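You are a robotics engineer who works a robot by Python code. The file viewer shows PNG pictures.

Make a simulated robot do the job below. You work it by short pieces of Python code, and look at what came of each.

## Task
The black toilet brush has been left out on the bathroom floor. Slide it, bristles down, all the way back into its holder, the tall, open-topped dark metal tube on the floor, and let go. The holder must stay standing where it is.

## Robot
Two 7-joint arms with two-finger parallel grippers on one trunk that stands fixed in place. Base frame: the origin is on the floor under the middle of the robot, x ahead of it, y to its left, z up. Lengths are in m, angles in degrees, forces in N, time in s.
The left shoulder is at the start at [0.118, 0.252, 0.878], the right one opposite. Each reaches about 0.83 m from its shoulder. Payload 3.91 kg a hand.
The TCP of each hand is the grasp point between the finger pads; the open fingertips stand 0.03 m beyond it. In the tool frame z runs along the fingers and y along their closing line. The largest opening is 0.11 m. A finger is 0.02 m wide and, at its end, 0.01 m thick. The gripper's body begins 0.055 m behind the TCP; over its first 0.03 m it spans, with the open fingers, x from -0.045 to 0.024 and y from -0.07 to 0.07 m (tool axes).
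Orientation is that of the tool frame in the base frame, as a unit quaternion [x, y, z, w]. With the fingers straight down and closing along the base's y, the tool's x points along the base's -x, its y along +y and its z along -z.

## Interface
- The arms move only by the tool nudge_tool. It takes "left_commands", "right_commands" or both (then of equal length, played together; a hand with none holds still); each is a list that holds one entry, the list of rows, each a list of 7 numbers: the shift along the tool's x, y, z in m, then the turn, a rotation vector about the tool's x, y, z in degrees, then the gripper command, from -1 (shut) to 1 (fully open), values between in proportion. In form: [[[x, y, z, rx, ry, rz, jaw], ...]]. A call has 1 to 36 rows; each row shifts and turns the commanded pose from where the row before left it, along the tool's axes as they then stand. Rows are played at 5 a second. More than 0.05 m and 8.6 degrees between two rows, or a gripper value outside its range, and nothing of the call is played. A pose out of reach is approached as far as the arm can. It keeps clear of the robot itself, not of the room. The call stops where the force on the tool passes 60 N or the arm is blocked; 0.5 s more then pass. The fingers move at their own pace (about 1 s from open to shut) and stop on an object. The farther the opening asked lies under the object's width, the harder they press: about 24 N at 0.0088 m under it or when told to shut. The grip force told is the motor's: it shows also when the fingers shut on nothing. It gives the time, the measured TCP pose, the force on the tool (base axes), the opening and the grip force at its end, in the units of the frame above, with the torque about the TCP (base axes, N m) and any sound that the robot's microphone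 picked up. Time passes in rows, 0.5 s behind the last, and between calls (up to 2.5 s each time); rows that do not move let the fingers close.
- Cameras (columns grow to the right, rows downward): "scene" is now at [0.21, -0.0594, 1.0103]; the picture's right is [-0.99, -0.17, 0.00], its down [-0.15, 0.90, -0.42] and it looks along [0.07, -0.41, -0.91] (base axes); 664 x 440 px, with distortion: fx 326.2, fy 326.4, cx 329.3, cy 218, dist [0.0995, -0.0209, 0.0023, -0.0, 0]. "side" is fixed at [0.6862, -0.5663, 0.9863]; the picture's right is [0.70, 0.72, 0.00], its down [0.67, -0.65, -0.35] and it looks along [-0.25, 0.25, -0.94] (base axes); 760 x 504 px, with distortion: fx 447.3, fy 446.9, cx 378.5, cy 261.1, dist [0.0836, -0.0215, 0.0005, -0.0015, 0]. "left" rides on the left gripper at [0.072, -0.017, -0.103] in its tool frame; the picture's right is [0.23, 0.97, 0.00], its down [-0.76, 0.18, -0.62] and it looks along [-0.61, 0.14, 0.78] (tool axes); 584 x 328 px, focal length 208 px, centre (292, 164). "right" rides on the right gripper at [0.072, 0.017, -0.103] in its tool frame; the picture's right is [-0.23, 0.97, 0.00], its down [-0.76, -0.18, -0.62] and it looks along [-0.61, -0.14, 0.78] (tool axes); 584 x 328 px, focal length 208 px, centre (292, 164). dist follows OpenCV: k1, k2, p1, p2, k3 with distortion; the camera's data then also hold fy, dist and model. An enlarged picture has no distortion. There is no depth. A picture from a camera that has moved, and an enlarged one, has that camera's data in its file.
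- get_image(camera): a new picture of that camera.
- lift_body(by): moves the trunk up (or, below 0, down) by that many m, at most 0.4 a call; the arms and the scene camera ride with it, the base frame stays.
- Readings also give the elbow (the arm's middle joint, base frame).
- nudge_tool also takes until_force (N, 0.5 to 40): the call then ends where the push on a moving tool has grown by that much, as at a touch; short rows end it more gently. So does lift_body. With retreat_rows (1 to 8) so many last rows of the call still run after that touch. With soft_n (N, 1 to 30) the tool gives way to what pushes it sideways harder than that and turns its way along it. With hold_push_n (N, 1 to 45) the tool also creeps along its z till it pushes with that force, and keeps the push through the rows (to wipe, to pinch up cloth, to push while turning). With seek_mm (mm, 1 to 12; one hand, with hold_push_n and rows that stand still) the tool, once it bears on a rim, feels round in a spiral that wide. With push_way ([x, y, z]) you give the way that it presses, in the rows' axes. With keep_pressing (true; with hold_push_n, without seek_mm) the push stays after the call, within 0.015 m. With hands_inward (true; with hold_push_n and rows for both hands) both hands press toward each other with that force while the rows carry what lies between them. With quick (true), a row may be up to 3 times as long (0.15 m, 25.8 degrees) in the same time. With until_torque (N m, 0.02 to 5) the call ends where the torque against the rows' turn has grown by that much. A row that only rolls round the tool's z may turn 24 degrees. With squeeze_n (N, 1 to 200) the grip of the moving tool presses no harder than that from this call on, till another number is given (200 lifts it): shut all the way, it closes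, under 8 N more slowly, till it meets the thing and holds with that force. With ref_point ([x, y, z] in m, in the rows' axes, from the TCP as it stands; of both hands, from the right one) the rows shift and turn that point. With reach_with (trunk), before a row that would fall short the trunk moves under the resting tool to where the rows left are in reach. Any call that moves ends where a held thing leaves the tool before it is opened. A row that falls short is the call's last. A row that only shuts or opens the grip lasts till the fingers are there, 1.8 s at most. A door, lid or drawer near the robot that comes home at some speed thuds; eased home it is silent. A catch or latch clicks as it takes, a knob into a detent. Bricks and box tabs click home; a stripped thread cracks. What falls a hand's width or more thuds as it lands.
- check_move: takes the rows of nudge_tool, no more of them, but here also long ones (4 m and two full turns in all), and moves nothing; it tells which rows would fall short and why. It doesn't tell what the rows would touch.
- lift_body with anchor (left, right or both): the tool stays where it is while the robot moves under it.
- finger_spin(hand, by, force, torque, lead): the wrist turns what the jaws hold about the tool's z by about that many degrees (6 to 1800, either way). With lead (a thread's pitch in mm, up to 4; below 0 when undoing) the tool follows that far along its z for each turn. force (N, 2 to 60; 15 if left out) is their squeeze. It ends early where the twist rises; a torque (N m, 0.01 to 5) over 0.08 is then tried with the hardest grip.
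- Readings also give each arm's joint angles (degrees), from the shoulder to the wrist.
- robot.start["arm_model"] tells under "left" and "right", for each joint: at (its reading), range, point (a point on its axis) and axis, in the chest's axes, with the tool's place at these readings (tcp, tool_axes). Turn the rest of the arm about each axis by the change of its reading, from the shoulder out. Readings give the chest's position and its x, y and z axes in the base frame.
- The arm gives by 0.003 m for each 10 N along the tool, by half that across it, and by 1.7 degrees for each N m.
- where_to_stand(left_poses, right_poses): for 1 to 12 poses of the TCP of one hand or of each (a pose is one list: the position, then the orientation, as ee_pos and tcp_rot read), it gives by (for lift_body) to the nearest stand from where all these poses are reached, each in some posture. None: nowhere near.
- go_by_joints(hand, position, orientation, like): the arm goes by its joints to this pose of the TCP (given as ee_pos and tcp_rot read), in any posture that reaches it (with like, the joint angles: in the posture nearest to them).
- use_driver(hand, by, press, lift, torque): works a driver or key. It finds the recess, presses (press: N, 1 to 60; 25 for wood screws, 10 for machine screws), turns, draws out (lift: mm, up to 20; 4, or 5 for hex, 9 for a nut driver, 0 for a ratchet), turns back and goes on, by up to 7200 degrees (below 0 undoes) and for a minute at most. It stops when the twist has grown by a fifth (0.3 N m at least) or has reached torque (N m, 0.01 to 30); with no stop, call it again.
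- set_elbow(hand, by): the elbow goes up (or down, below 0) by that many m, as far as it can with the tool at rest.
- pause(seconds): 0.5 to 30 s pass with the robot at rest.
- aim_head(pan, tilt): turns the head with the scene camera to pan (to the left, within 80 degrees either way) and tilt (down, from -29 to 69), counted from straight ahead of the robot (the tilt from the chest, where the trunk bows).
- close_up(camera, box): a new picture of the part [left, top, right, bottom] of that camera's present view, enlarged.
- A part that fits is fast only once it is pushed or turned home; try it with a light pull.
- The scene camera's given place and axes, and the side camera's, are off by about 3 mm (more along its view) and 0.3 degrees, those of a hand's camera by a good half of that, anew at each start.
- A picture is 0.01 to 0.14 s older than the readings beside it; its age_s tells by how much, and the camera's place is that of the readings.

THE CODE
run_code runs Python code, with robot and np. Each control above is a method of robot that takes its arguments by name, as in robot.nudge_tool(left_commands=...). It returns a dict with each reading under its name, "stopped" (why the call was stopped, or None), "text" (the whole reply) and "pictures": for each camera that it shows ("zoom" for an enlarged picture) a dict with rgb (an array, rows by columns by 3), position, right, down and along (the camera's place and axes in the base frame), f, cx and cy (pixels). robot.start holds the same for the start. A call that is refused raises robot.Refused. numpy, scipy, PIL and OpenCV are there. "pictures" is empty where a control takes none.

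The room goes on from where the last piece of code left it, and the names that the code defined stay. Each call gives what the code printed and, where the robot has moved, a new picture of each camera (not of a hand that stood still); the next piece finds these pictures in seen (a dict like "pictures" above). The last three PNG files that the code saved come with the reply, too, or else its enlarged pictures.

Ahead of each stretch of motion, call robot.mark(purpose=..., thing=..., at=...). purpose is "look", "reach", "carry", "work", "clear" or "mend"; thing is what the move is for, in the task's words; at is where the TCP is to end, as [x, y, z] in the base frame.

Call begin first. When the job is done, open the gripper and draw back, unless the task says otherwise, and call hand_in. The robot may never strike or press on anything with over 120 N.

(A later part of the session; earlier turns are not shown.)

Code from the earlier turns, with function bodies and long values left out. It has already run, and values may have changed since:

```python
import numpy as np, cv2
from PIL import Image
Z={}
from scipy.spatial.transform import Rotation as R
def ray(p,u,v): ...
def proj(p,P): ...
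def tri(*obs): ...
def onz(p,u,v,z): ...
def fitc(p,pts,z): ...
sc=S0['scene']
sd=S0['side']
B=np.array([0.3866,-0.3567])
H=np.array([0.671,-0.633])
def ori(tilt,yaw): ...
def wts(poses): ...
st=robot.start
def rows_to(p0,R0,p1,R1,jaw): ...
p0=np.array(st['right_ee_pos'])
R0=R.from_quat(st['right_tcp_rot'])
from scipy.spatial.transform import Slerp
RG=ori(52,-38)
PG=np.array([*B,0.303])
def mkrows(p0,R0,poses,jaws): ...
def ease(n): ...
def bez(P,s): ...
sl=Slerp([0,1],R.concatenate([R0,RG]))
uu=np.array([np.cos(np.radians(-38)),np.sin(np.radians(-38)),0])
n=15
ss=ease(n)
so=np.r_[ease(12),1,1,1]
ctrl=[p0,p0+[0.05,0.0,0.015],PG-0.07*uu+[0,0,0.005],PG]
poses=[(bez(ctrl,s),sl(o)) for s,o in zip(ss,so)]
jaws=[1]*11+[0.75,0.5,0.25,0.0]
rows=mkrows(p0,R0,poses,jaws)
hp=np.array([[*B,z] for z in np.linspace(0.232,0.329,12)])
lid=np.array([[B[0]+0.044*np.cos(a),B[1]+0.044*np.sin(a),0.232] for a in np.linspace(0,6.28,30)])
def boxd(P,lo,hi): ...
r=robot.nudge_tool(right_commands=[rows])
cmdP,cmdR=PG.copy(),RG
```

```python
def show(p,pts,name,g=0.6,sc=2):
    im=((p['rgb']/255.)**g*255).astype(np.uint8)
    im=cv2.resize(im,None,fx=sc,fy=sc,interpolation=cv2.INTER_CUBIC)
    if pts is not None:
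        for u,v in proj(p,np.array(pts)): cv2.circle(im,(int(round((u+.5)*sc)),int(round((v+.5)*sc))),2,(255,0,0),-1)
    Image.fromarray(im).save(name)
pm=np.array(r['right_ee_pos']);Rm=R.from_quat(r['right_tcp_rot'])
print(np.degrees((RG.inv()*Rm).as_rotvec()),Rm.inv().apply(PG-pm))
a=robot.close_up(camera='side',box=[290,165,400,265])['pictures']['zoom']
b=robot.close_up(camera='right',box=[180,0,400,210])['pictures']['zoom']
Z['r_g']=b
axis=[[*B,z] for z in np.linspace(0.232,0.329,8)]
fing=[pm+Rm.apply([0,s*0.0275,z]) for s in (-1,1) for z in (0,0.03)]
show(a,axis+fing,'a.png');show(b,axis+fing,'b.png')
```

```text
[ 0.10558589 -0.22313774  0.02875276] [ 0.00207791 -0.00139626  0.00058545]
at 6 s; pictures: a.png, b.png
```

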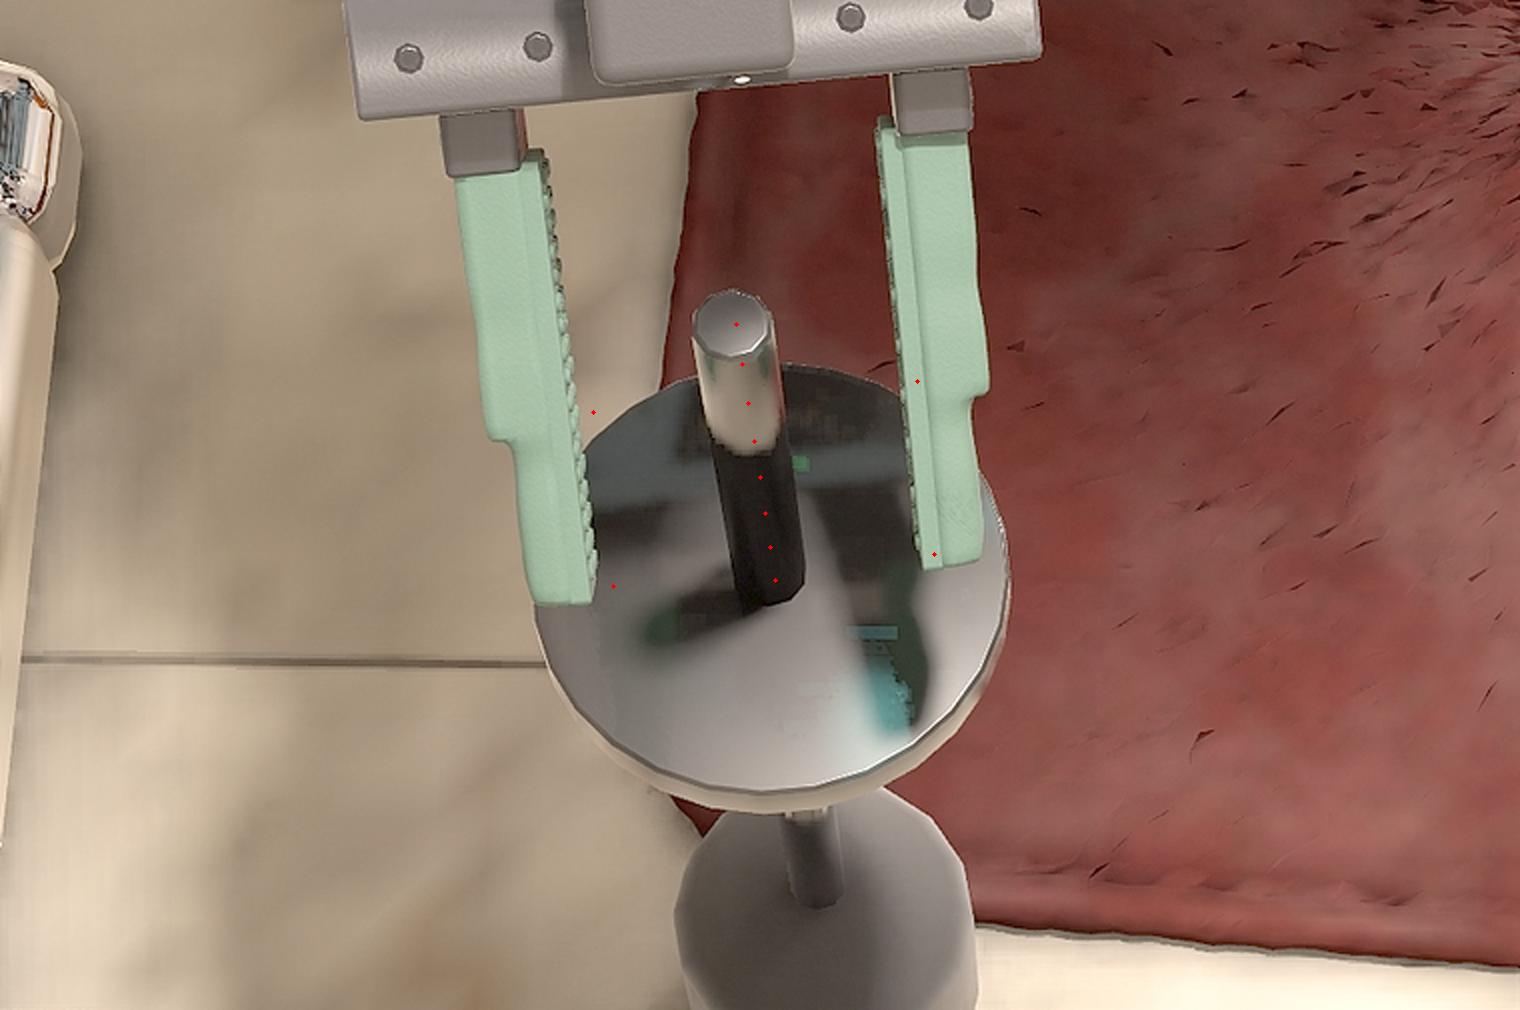

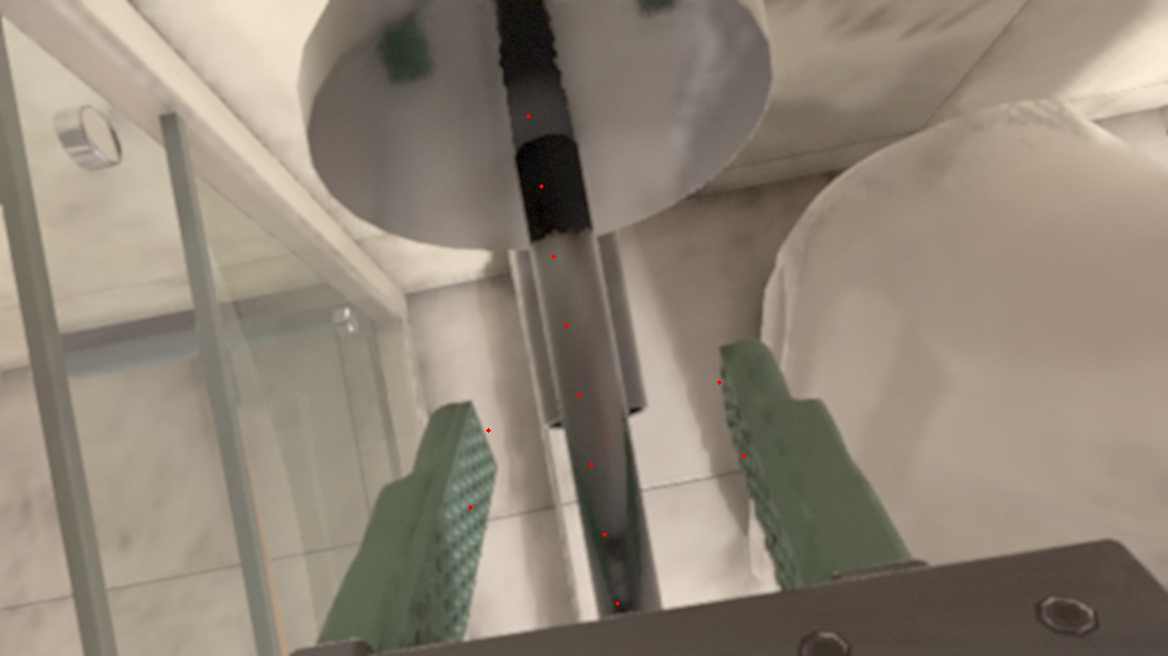

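```python
robot.mark(purpose='reach',thing='black toilet brush',at=[float(a) for a in PG])
r=robot.nudge_tool(right_commands=[[[0,0,0,0,0,0,j] for j in (-0.5,-1,-1)]]);print(r['text'])
```

```text
time: 6.8
left_ee_pos: [0.2953, -0.0435, 0.3247]
left_tcp_rot: [0.001, 1.0, 0.0, 0.0]
left_contact_force: [-0.5, -0.3, -0.6]
left_mean force: [0.21, 0.1, 0.08]
left_ft_torque: [-0.01, -0.02, -0.03]
left_grip_width: 0.1102
left_finger_force: 0.0
left_joint angles: [38.5, -4.1, -53.1, 88.5, -5.6, -89.4, 53.0]
left_elbow: [0.1137, 0.2035, 0.5481]
right_ee_pos: [0.3861, -0.3579, 0.3031]
right_tcp_rot: [0.292, 0.849, -0.143, 0.416]
right_contact_force: [0.1, -0.1, 0.2]
right_mean force: [-0.02, 0.18, 0.21]
right_ft_torque: [0.02, 0.02, 0.05]
right_grip_width: 0.0129
right_finger_force: 24.2
right_joint angles: [16.1, -3.1, 5.3, 93.6, -54.6, -31.4, 70.9]
right_elbow: [0.0013, -0.2357, 0.566]
right joints allow a turn about the tool's z of: [10.0, -340.0]
trunk travel left (down, up): [-0.143, 0.372]
chest position: [0.1035, -0.0001, 0.8908]
chest axes: [[0.7387, 0.0, -0.674], [0.0, 1.0, 0.0], [0.674, 0.0, 0.7387]]
head pan, tilt: [-44.9, 52.0]
at 7 s; pictures: scene, right, side
```

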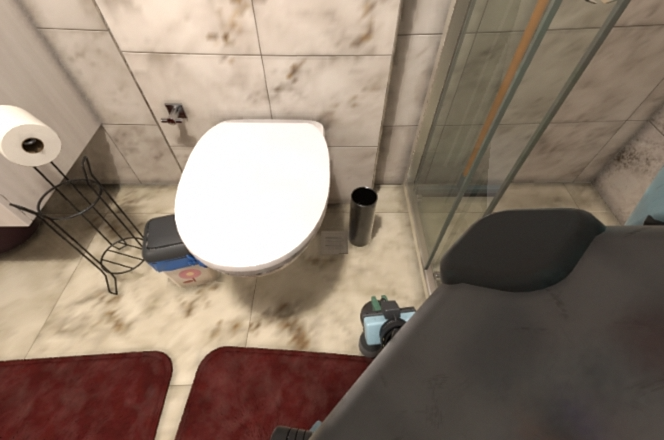

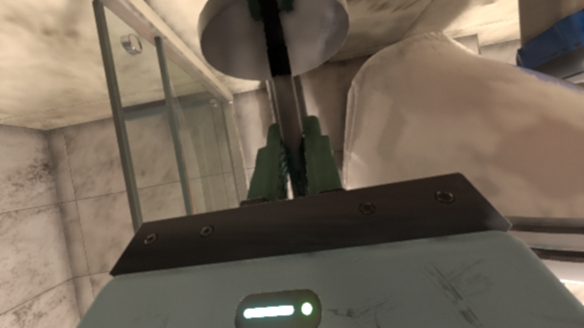

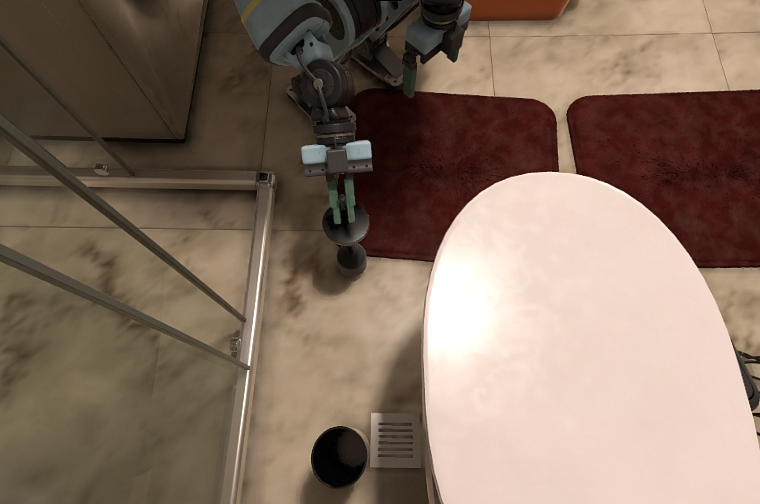

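```python
Z['r_g2']=robot.close_up(camera='right',box=[180,0,400,210])['pictures']['zoom']
H=np.array([0.6720,-0.6320])
PH=np.array([*H,0.575])
ctrl=[PG,PG+[0,0,0.16],np.array([*(B*0.55+H*0.45),0.59]),PH]
n=26
poses=[(bez(ctrl,s),RG) for s in ease(n)]
rows=mkrows(cmdP,cmdR,poses,[-1]*n)
for (p,_),row in zip(poses,rows): print(p.round(3),round(np.linalg.norm(row[:3]),3),'dist to holder',round(np.linalg.norm(p[:2]-H),3),'bottom',round(p[2]-0.303,3))
print(robot.check_move(right_commands=[rows])['text'])
```

```text
[ 0.387 -0.357  0.305] 0.002 dist to holder 0.397 bottom 0.002
[ 0.387 -0.357  0.311] 0.006 dist to holder 0.396 bottom 0.008
[ 0.387 -0.357  0.321] 0.01 dist to holder 0.396 bottom 0.018
[ 0.388 -0.358  0.333] 0.013 dist to holder 0.394 bottom 0.03
[ 0.39  -0.36   0.348] 0.015 dist to holder 0.392 bottom 0.045
[ 0.393 -0.363  0.366] 0.018 dist to holder 0.387 bottom 0.063
[ 0.398 -0.368  0.385] 0.02 dist to holder 0.38 bottom 0.082
[ 0.405 -0.375  0.405] 0.022 dist to holder 0.371 bottom 0.102
[ 0.414 -0.383  0.426] 0.024 dist to holder 0.359 bottom 0.123
[ 0.425 -0.394  0.447] 0.026 dist to holder 0.343 bottom 0.144
[ 0.438 -0.406  0.467] 0.027 dist to holder 0.325 bottom 0.164
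[ 0.453 -0.421  0.487] 0.029 dist to holder 0.304 bottom 0.184
[ 0.47  -0.438  0.505] 0.03 dist to holder 0.28 bottom 0.202
[ 0.489 -0.456  0.521] 0.031 dist to holder 0.254 bottom 0.218
[ 0.509 -0.475  0.535] 0.031 dist to holder 0.227 bottom 0.232
[ 0.53  -0.495  0.547] 0.031 dist to holder 0.198 bottom 0.244
[ 0.55  -0.515  0.557] 0.031 dist to holder 0.169 bottom 0.254
[ 0.571 -0.535  0.565] 0.03 dist to holder 0.14 bottom 0.262
[ 0.591 -0.554  0.57 ] 0.028 dist to holder 0.112 bottom 0.267
[ 0.61  -0.572  0.574] 0.026 dist to holder 0.086 bottom 0.271
[ 0.627 -0.589  0.575] 0.024 dist to holder 0.062 bottom 0.272
[ 0.642 -0.603  0.576] 0.021 dist to holder 0.041 bottom 0.273
[ 0.655 -0.615  0.576] 0.017 dist to holder 0.024 bottom 0.273
[ 0.664 -0.624  0.576] 0.013 dist to holder 0.011 bottom 0.273
[ 0.67  -0.63   0.575] 0.008 dist to holder 0.003 bottom 0.272
[ 0.672 -0.632  0.575] 0.003 dist to holder 0.0 bottom 0.272
every row is in reach
at 7 s; pictures: scene, side, 085_zoom.png
```

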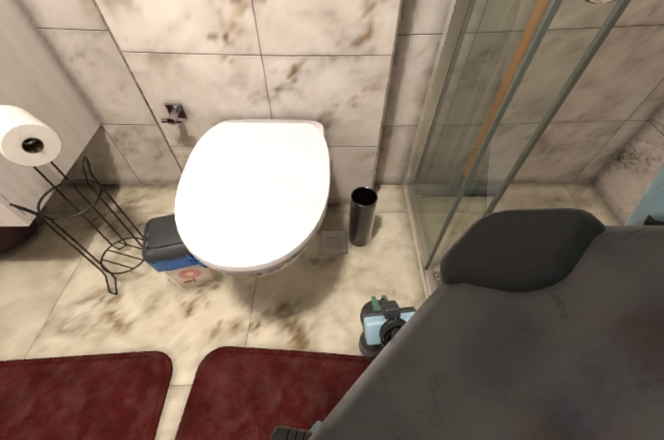

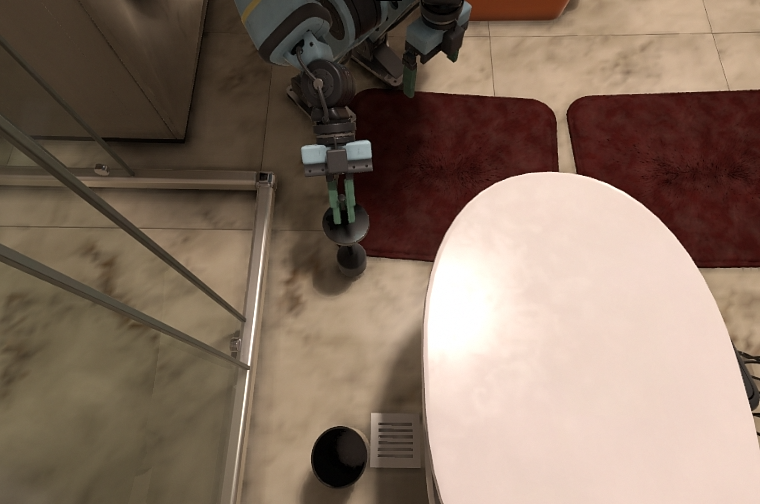

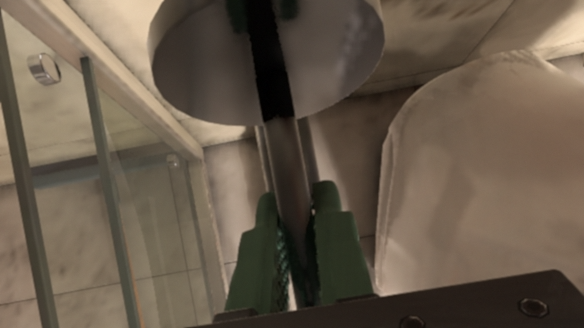

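```python
dBH=(H-B)/np.linalg.norm(H-B)
P1=np.array([*(H-0.15*dBH),0.568])
ctrl=[PG,PG+[0,0,0.14],P1-np.r_[0.10*dBH,0.02],P1]
n=19
poses=[(bez(ctrl,s),RG) for s in ease(n)]
rows=mkrows(cmdP,cmdR,poses,[-1]*n)
t=robot.check_move(right_commands=[rows])['text'];print(t)
if t.startswith('every'):
    robot.mark(purpose='carry',thing='black toilet brush',at=[float(a) for a in P1])
    r=robot.nudge_tool(right_commands=[rows]);print(r['text'])
    cmdP=P1.copy()
```

```text
every row is in reach
time: 11.1
left_ee_pos: [0.2954, -0.0435, 0.3248]
left_tcp_rot: [0.001, 1.0, 0.0, 0.0]
left_contact_force: [0.1, -0.5, -1.3]
left_ft_torque: [-0.02, -0.02, 0.0]
left_grip_width: 0.1102
left_finger_force: 0.1
left_joint angles: [38.5, -4.1, -53.1, 88.7, -5.6, -89.6, 53.0]
left_elbow: [0.1142, 0.2037, 0.5487]
right_ee_pos: [0.5622, -0.5288, 0.5698]
right_tcp_rot: [0.292, 0.849, -0.143, 0.416]
right_contact_force: [-1.1, -0.9, -1.2]
right_ft_torque: [0.0, -0.02, -0.01]
right_grip_width: 0.0129
right_finger_force: 24.0
right_joint angles: [43.4, 27.9, 12.2, 109.3, -0.4, -70.5, 35.5]
right_elbow: [0.1527, -0.4119, 0.5875]
right joints allow a turn about the tool's z of: [160.0, -270.0]
trunk travel left (down, up): [-0.143, 0.372]
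chest position: [0.1038, -0.0002, 0.89]
chest axes: [[0.7382, 0.0001, -0.6746], [0.0, 1.0, 0.0001], [0.6746, 0.0, 0.7382]]
head pan, tilt: [-44.9, 52.0]
at 11 s; pictures: scene, right, side
```

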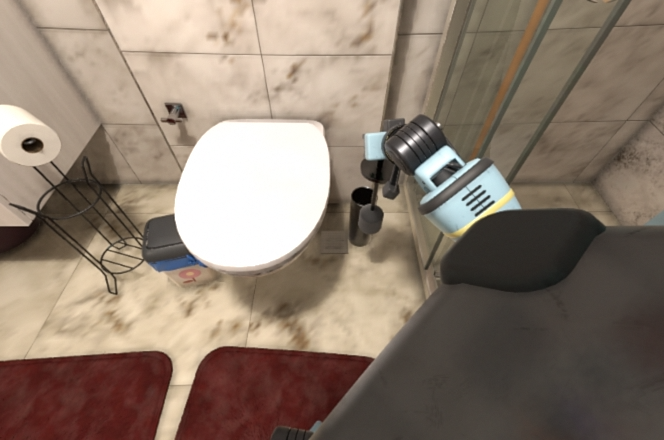

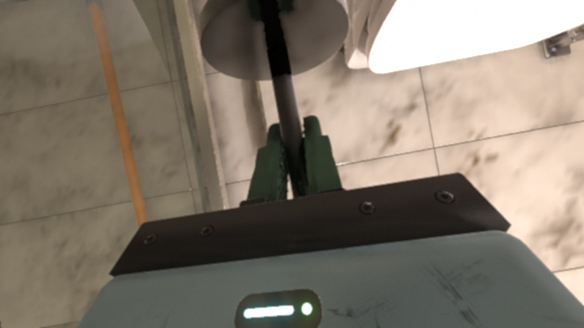

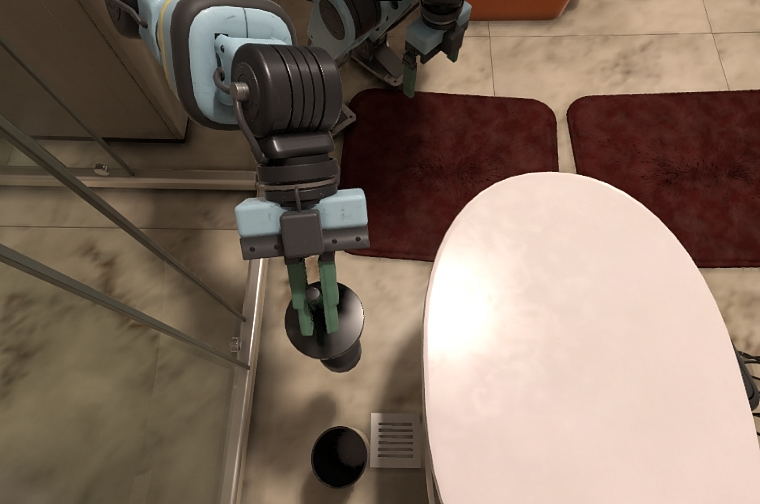

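```python
U=np.array([.7071,-.7071,0]);V=np.array([.7071,.7071,0])
def uv(p): return np.array([np.dot(p,U),np.dot(p,V),p[2]]).round(3)
for px in [(245,321),(248,367),(132,174),(184,140)]:
    g=onz(sd,*px,0.035);print(g.round(3),uv(g),proj(sd,g+[0,0,0.6]).round(),proj(sc,[g,g+[0,0,0.6]]).round())
G1=onz(sd,245,321,0.035)
print('elbow',uv(np.array(r['right_elbow'])))
Z['sd_c']=robot.close_up(camera='side',box=[265,270,385,380])['pictures']['zoom']
Z['sc_c']=robot.close_up(camera='scene',box=[320,150,420,250])['pictures']['zoom']
pm=np.array(r['right_ee_pos']);Rm=R.from_quat(r['right_tcp_rot'])
def circ(c,rad,n=24): return [np.array(c)+[rad*np.cos(a),rad*np.sin(a),0] for a in np.linspace(0,2*np.pi,n,endpoint=False)]
def model(p): 
    o=np.array(p)-[0,0,0.303]
    return [o+[0,0,0.329],o+[0,0,0.0806],o]+circ(o+[0,0,0.232],0.0437)+circ(o+[0,0,0.02],0.033)
show(Z['sd_c'],model(pm),'a.png');show(Z['sc_c'],model(pm),'b.png');show(Z['sc_b'],model(PG),'c.png')
```

```text
[ 0.328 -0.617  0.035] [ 0.668 -0.204  0.035] [[ 51. 166.]] [[438. 298.]
 [529. 152.]]
[ 0.409 -0.672  0.035] [ 0.764 -0.186  0.035] [[ 42. 270.]] [[426. 271.]
 [500. 119.]]
[-0.14  -0.581  0.035] [ 0.312 -0.509  0.035] [[-157. -119.]] [[603. 444.]
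 [967. 383.]]
[-0.135 -0.436  0.035] [ 0.213 -0.404  0.035] [[ -31. -173.]] [[578. 499.]
 [957. 502.]]
elbow [ 0.399 -0.183  0.588]
at 11 s; pictures: a.png, b.png, c.png
```

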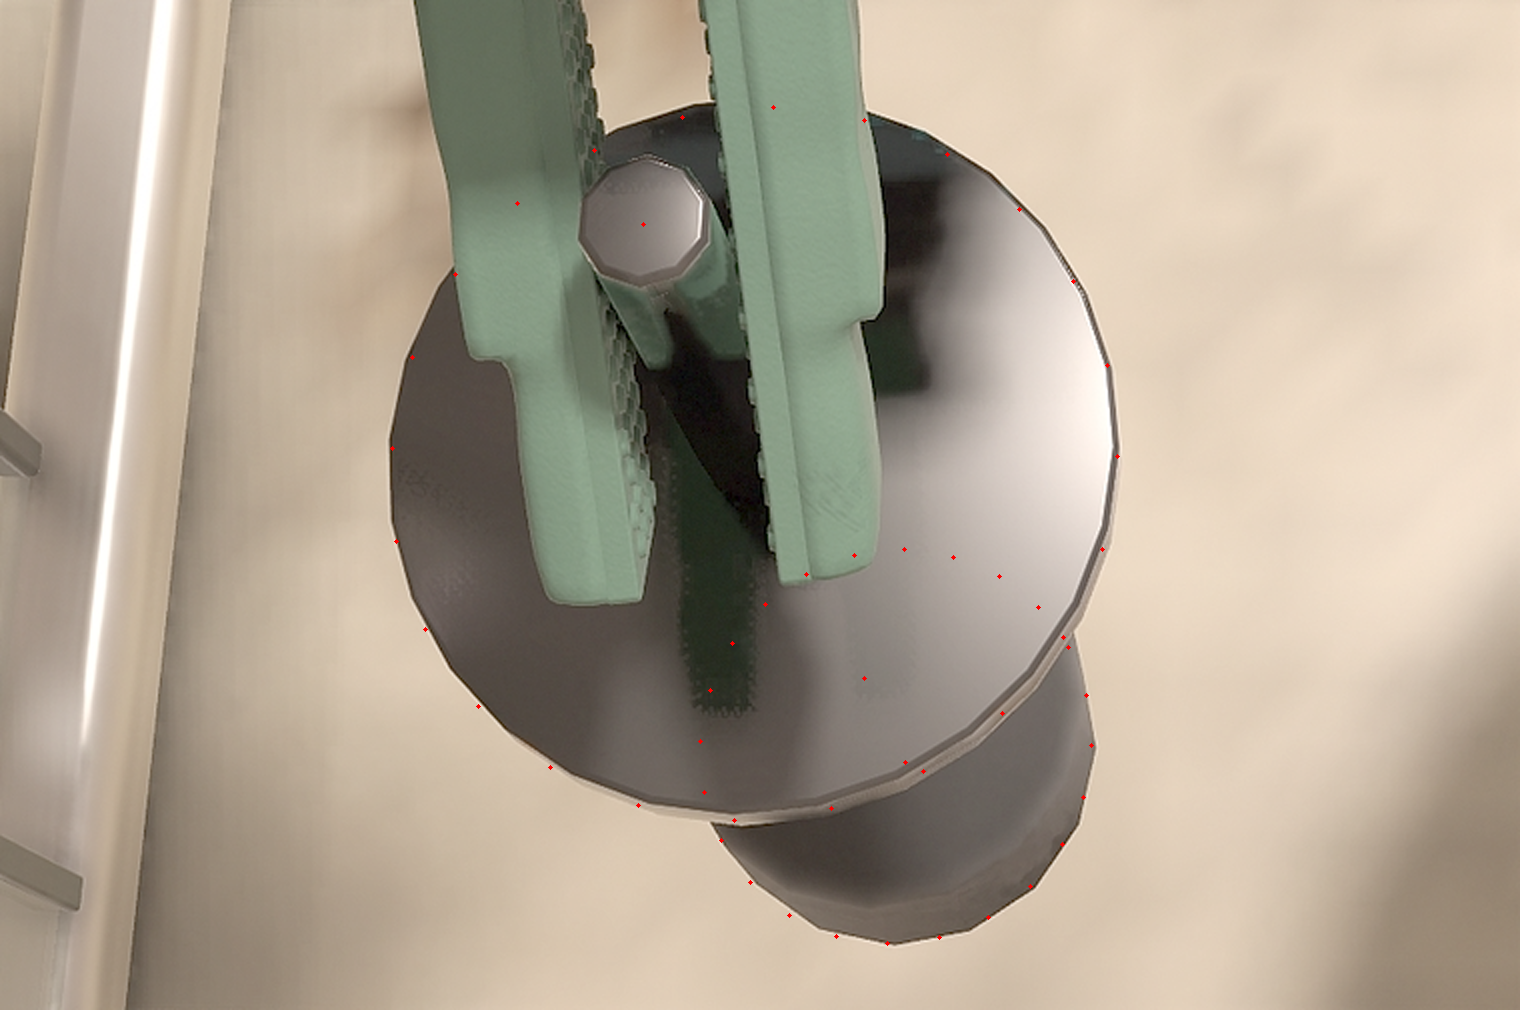

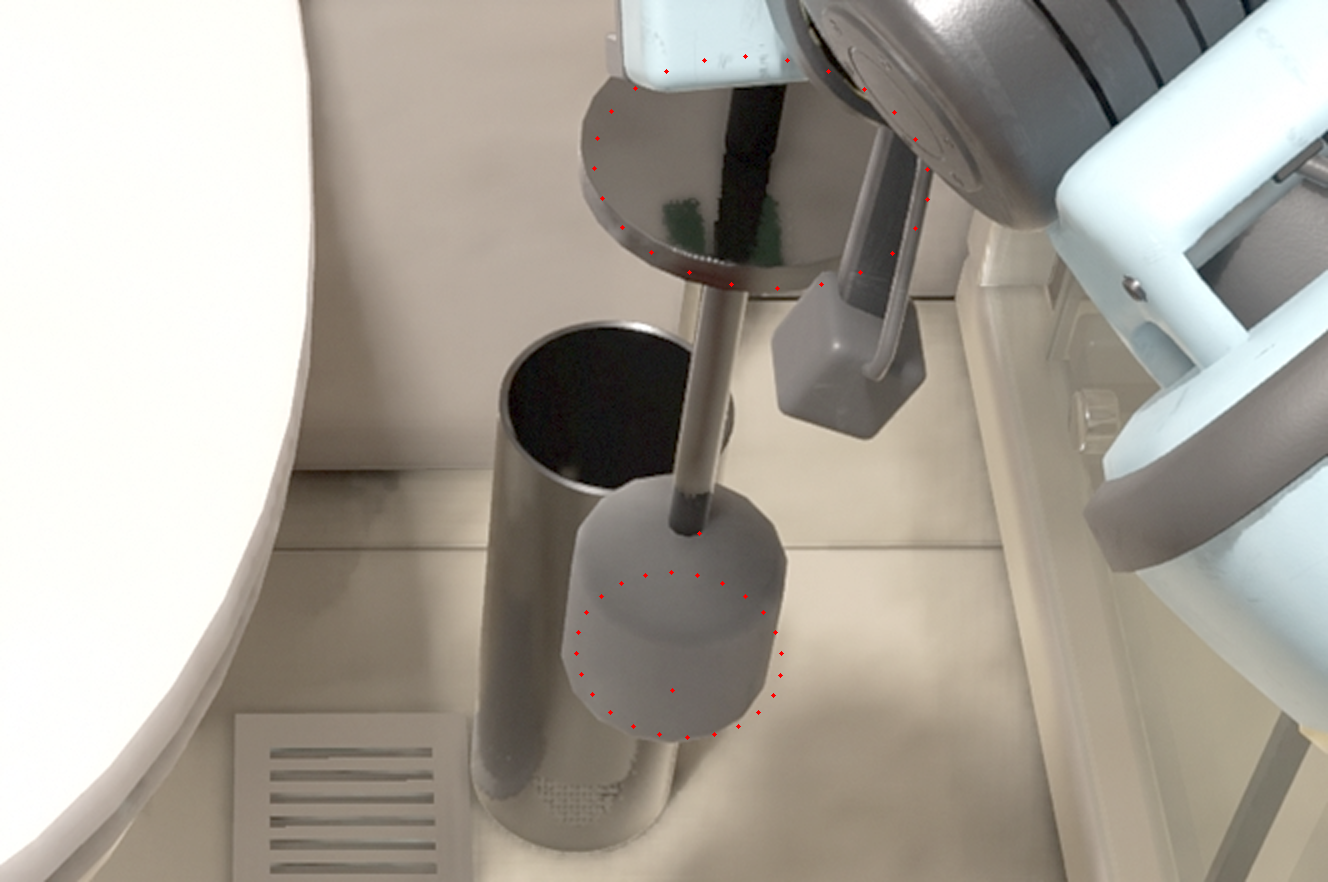

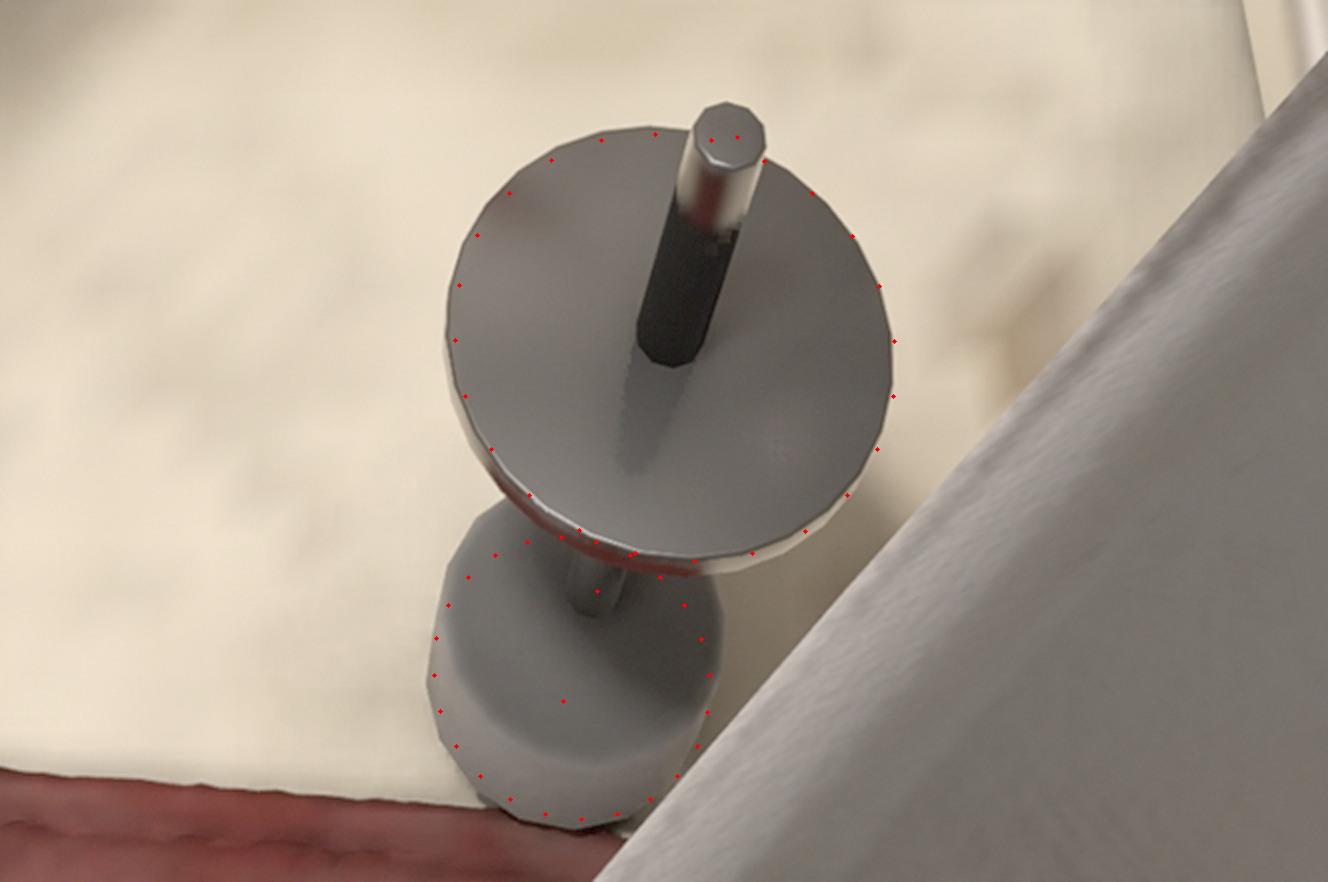

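```python
robot.mark(purpose='carry',thing='black toilet brush',at=[float(a) for a in P1])
r=robot.lift_body(by=-0.135,anchor='right');print(r['text'])
print('elbow',uv(np.array(r['right_elbow'])))
```

```text
time: 11.8
left_ee_pos: [0.2964, -0.0434, 0.3194]
left_tcp_rot: [0.001, 1.0, 0.0, 0.0]
left_contact_force: [0.5, -0.1, -0.1]
left_ft_torque: [0.03, 0.01, 0.0]
left_grip_width: 0.1102
left_finger_force: 0.1
left_joint angles: [38.5, -4.1, -53.1, 89.1, -5.9, -89.8, 53.0]
left_elbow: [0.1124, 0.2019, 0.5384]
left hand out of reach, approached as far as the arm can: row 1 (row 1: the arm would meet the robot's body; short by 0.128 m and 0.0 degrees)
right_ee_pos: [0.5619, -0.5281, 0.5707]
right_tcp_rot: [0.293, 0.849, -0.144, 0.417]
right_contact_force: [0.9, -0.1, -1.4]
right_ft_torque: [-0.01, 0.01, 0.01]
right_grip_width: 0.0129
right_finger_force: 24.2
right_joint angles: [43.9, 28.3, 12.6, 110.4, 0.1, -71.7, 35.3]
right_elbow: [0.155, -0.4145, 0.5829]
trunk travel left (down, up): [-0.136, 0.378]
chest position: [0.1057, 0.0014, 0.8842]
chest axes: [[0.7338, 0.0, -0.6793], [0.0, 1.0, 0.0], [0.6793, 0.0, 0.7338]]
head pan, tilt: [-44.9, 52.0]
elbow [ 0.403 -0.183  0.583]
at 12 s; pictures: scene, left, side
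```

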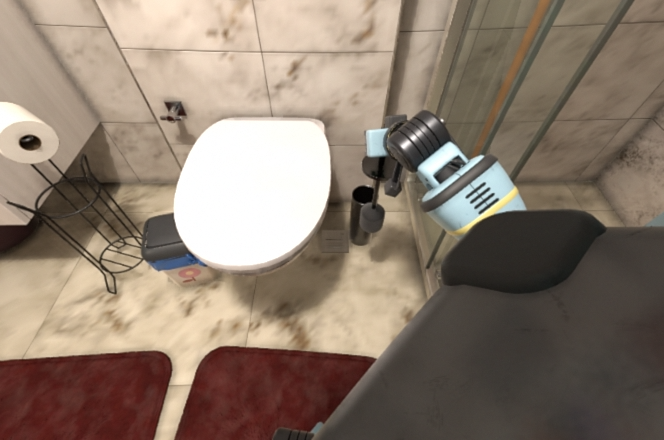

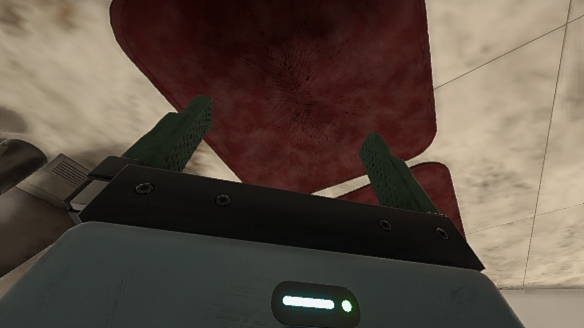

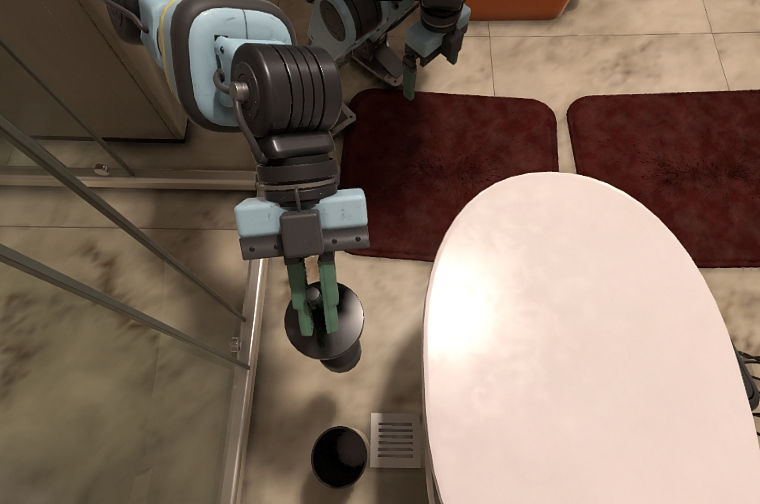

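```python
pl=np.array(r['left_ee_pos']);Rl=R.from_quat(r['left_tcp_rot'])
print('bucket',onz(sd,560,20,0).round(3),onz(sd,475,20,0).round(3),'paper stand',onz(sc,113,293,0).round(3))
for tgt in ([0.36,0.12,0.36],[0.38,0.16,0.38],[0.40,0.20,0.40]):
    n=10
    lp=[(pl+(np.array(tgt)-pl)*s,Rl) for s in ease(n)]
    lrows=mkrows(pl,Rl,lp,[1]*n)
    print(tgt,robot.check_move(left_commands=[lrows])['text'])
```

```text
bucket [0.257 0.577 0.   ] [0.085 0.409 0.   ] paper stand [1.1   0.101 0.   ]
[0.36, 0.12, 0.36] every row is in reach
[0.38, 0.16, 0.38] every row is in reach
[0.4, 0.2, 0.4] every row is in reach
at 12 s; pictures: scene, side
```

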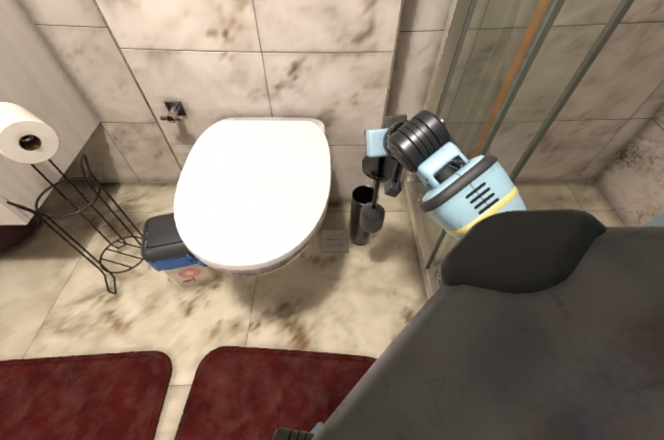

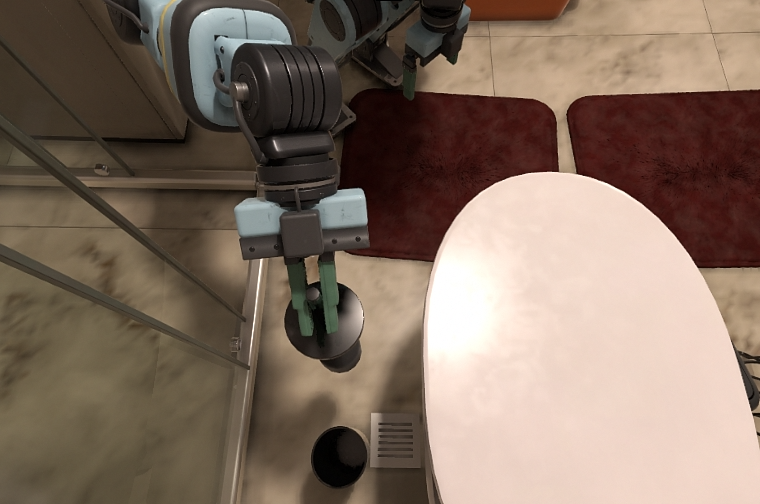

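```python
tgt=np.array([0.39,0.20,0.36]);n=10
lrows=mkrows(pl,Rl,[(pl+(tgt-pl)*s,Rl) for s in ease(n)],[1]*n)
robot.mark(purpose='clear',thing='left hand, to make room for the trunk',at=[float(a) for a in tgt])
r=robot.nudge_tool(left_commands=[lrows]);print(r['stopped'],r['left_ee_pos'],r['left_elbow'],r['left_joint angles'])
if r['stopped'] is None and np.linalg.norm(np.array(r['left_ee_pos'])-tgt)<0.02:
    robot.mark(purpose='carry',thing='black toilet brush',at=[float(a) for a in P1])
    r=robot.lift_body(by=-0.13,anchor='right')
print(r['text'])
print('elbow',uv(np.array(r['right_elbow'])))
```

```text
None [0.3887, 0.2018, 0.3587] [0.13, 0.3676, 0.5586] [39.6, 22.9, -30.2, 108.7, 18.0, -93.7, 34.4]
time: 16.8
left_ee_pos: [0.3901, 0.2, 0.2287]
left_tcp_rot: [0.001, 1.0, 0.0, -0.001]
left_contact_force: [-0.2, -0.6, 0.4]
left_ft_torque: [-0.05, 0.03, -0.04]
left_grip_width: 0.1102
left_finger_force: 0.0
left_joint angles: [35.7, 17.6, -23.7, 112.5, 11.0, -94.3, 28.1]
left_elbow: [0.1145, 0.3417, 0.4263]
right_ee_pos: [0.5619, -0.5288, 0.5701]
right_tcp_rot: [0.293, 0.849, -0.144, 0.416]
right_contact_force: [0.7, 0.3, -0.8]
right_ft_torque: [-0.05, -0.01, -0.01]
right_grip_width: 0.0129
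right_finger_force: 23.9
right_joint angles: [53.6, 36.0, 18.9, 125.4, 10.4, -93.1, 32.3]
right_elbow: [0.2115, -0.4539, 0.4861]
trunk travel left (down, up): [-0.006, 0.508]
chest position: [0.1418, -0.0004, 0.7606]
chest axes: [[0.6737, 0.0001, -0.739], [0.0, 1.0, 0.0001], [0.739, 0.0, 0.6737]]
head pan, tilt: [-44.9, 52.0]
elbow [ 0.471 -0.171  0.486]
at 17 s; pictures: scene, left, side
```

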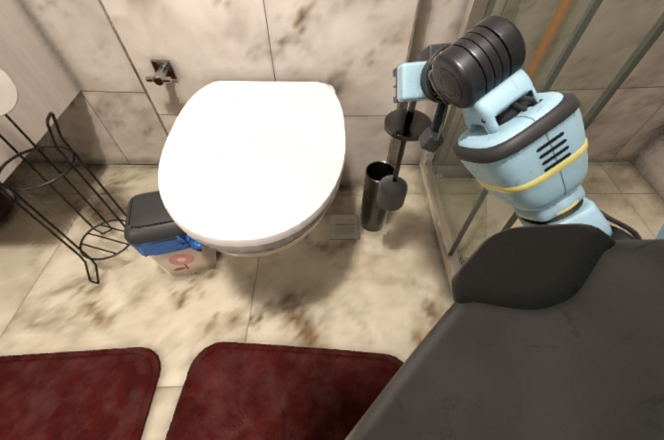

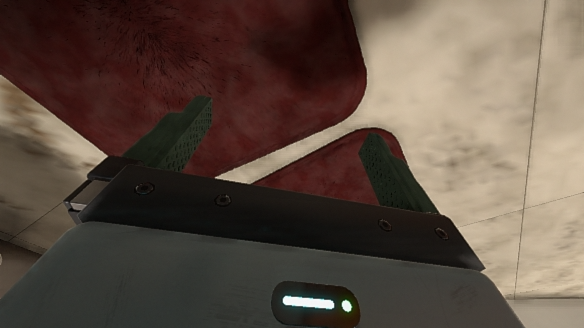

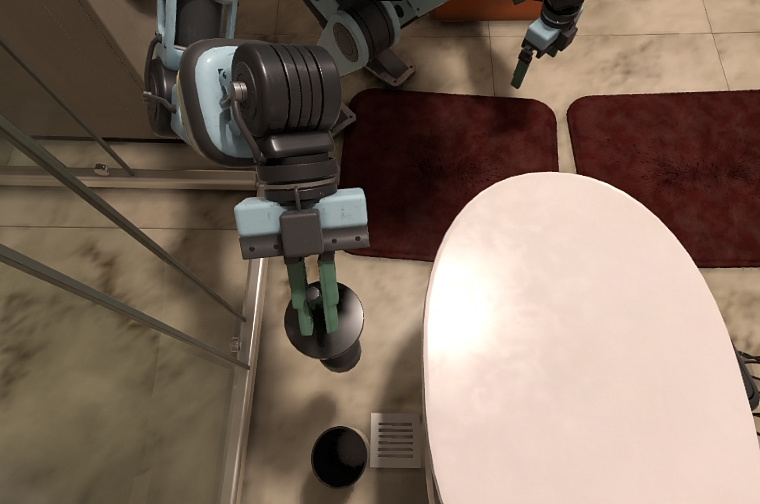

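```python
H=np.array([0.672,-0.6325])
PH=np.array([*H,0.560])
n=11
ctrl=[cmdP,cmdP+np.r_[0.07*dBH,0.002],PH+np.r_[-0.02*dBH,0.008],PH]
poses=[(bez(ctrl,s),RG) for s in ease(n)]
rows=mkrows(cmdP,cmdR,poses,[-1]*n)
down=mkrows(PH,RG,[(np.array([*H,z]),RG) for z in np.linspace(0.545,0.295,16)],[-1]*16)
t=robot.check_move(right_commands=[rows+down])['text'];print(t)
if t.startswith('every'):
    robot.mark(purpose='carry',thing='black toilet brush',at=[float(a) for a in PH])
    r=robot.nudge_tool(right_commands=[rows]);print(r['text'])
    cmdP=PH.copy()
    print('elbow',uv(np.array(r['right_elbow'])))
    pm=np.array(r['right_ee_pos'])
    Z['sc_d']=robot.close_up(camera='scene',box=[320,80,440,200])['pictures']['zoom']
    Z['sd_d']=robot.close_up(camera='side',box=[260,410,400,504])['pictures']['zoom']
    show(Z['sc_d'],model(pm)+circ([*H,0.236],0.043),'a.png');show(Z['sd_d'],model(pm)+circ([*H,0.236],0.043),'b.png')
```

```text
every row is in reach
time: 19.3
left_ee_pos: [0.3901, 0.2, 0.2285]
left_tcp_rot: [0.001, 1.0, 0.0, -0.001]
left_contact_force: [1.0, -0.3, 0.0]
left_ft_torque: [0.01, -0.02, 0.01]
left_grip_width: 0.1102
left_finger_force: 0.1
left_joint angles: [35.8, 17.6, -23.7, 112.5, 11.0, -94.3, 28.1]
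left_elbow: [0.1145, 0.3417, 0.4263]
right_ee_pos: [0.6687, -0.634, 0.5623]
right_tcp_rot: [0.293, 0.849, -0.144, 0.416]
right_contact_force: [-0.2, -0.3, -1.5]
right_ft_torque: [-0.02, 0.05, 0.03]
right_grip_width: 0.0129
right_finger_force: 23.8
right_joint angles: [72.9, 41.0, 11.6, 90.1, 13.5, -75.0, 24.0]
right_elbow: [0.2864, -0.4762, 0.5334]
right joints allow a turn about the tool's z of: [300.0, -230.0]
trunk travel left (down, up): [-0.006, 0.508]
chest position: [0.1418, -0.0005, 0.7606]
chest axes: [[0.6737, 0.0001, -0.739], [0.0, 1.0, 0.0001], [0.739, -0.0001, 0.6737]]
head pan, tilt: [-44.9, 52.0]
elbow [ 0.539 -0.134  0.533]
at 19 s; pictures: scene, right, side, a.png, b.png
```

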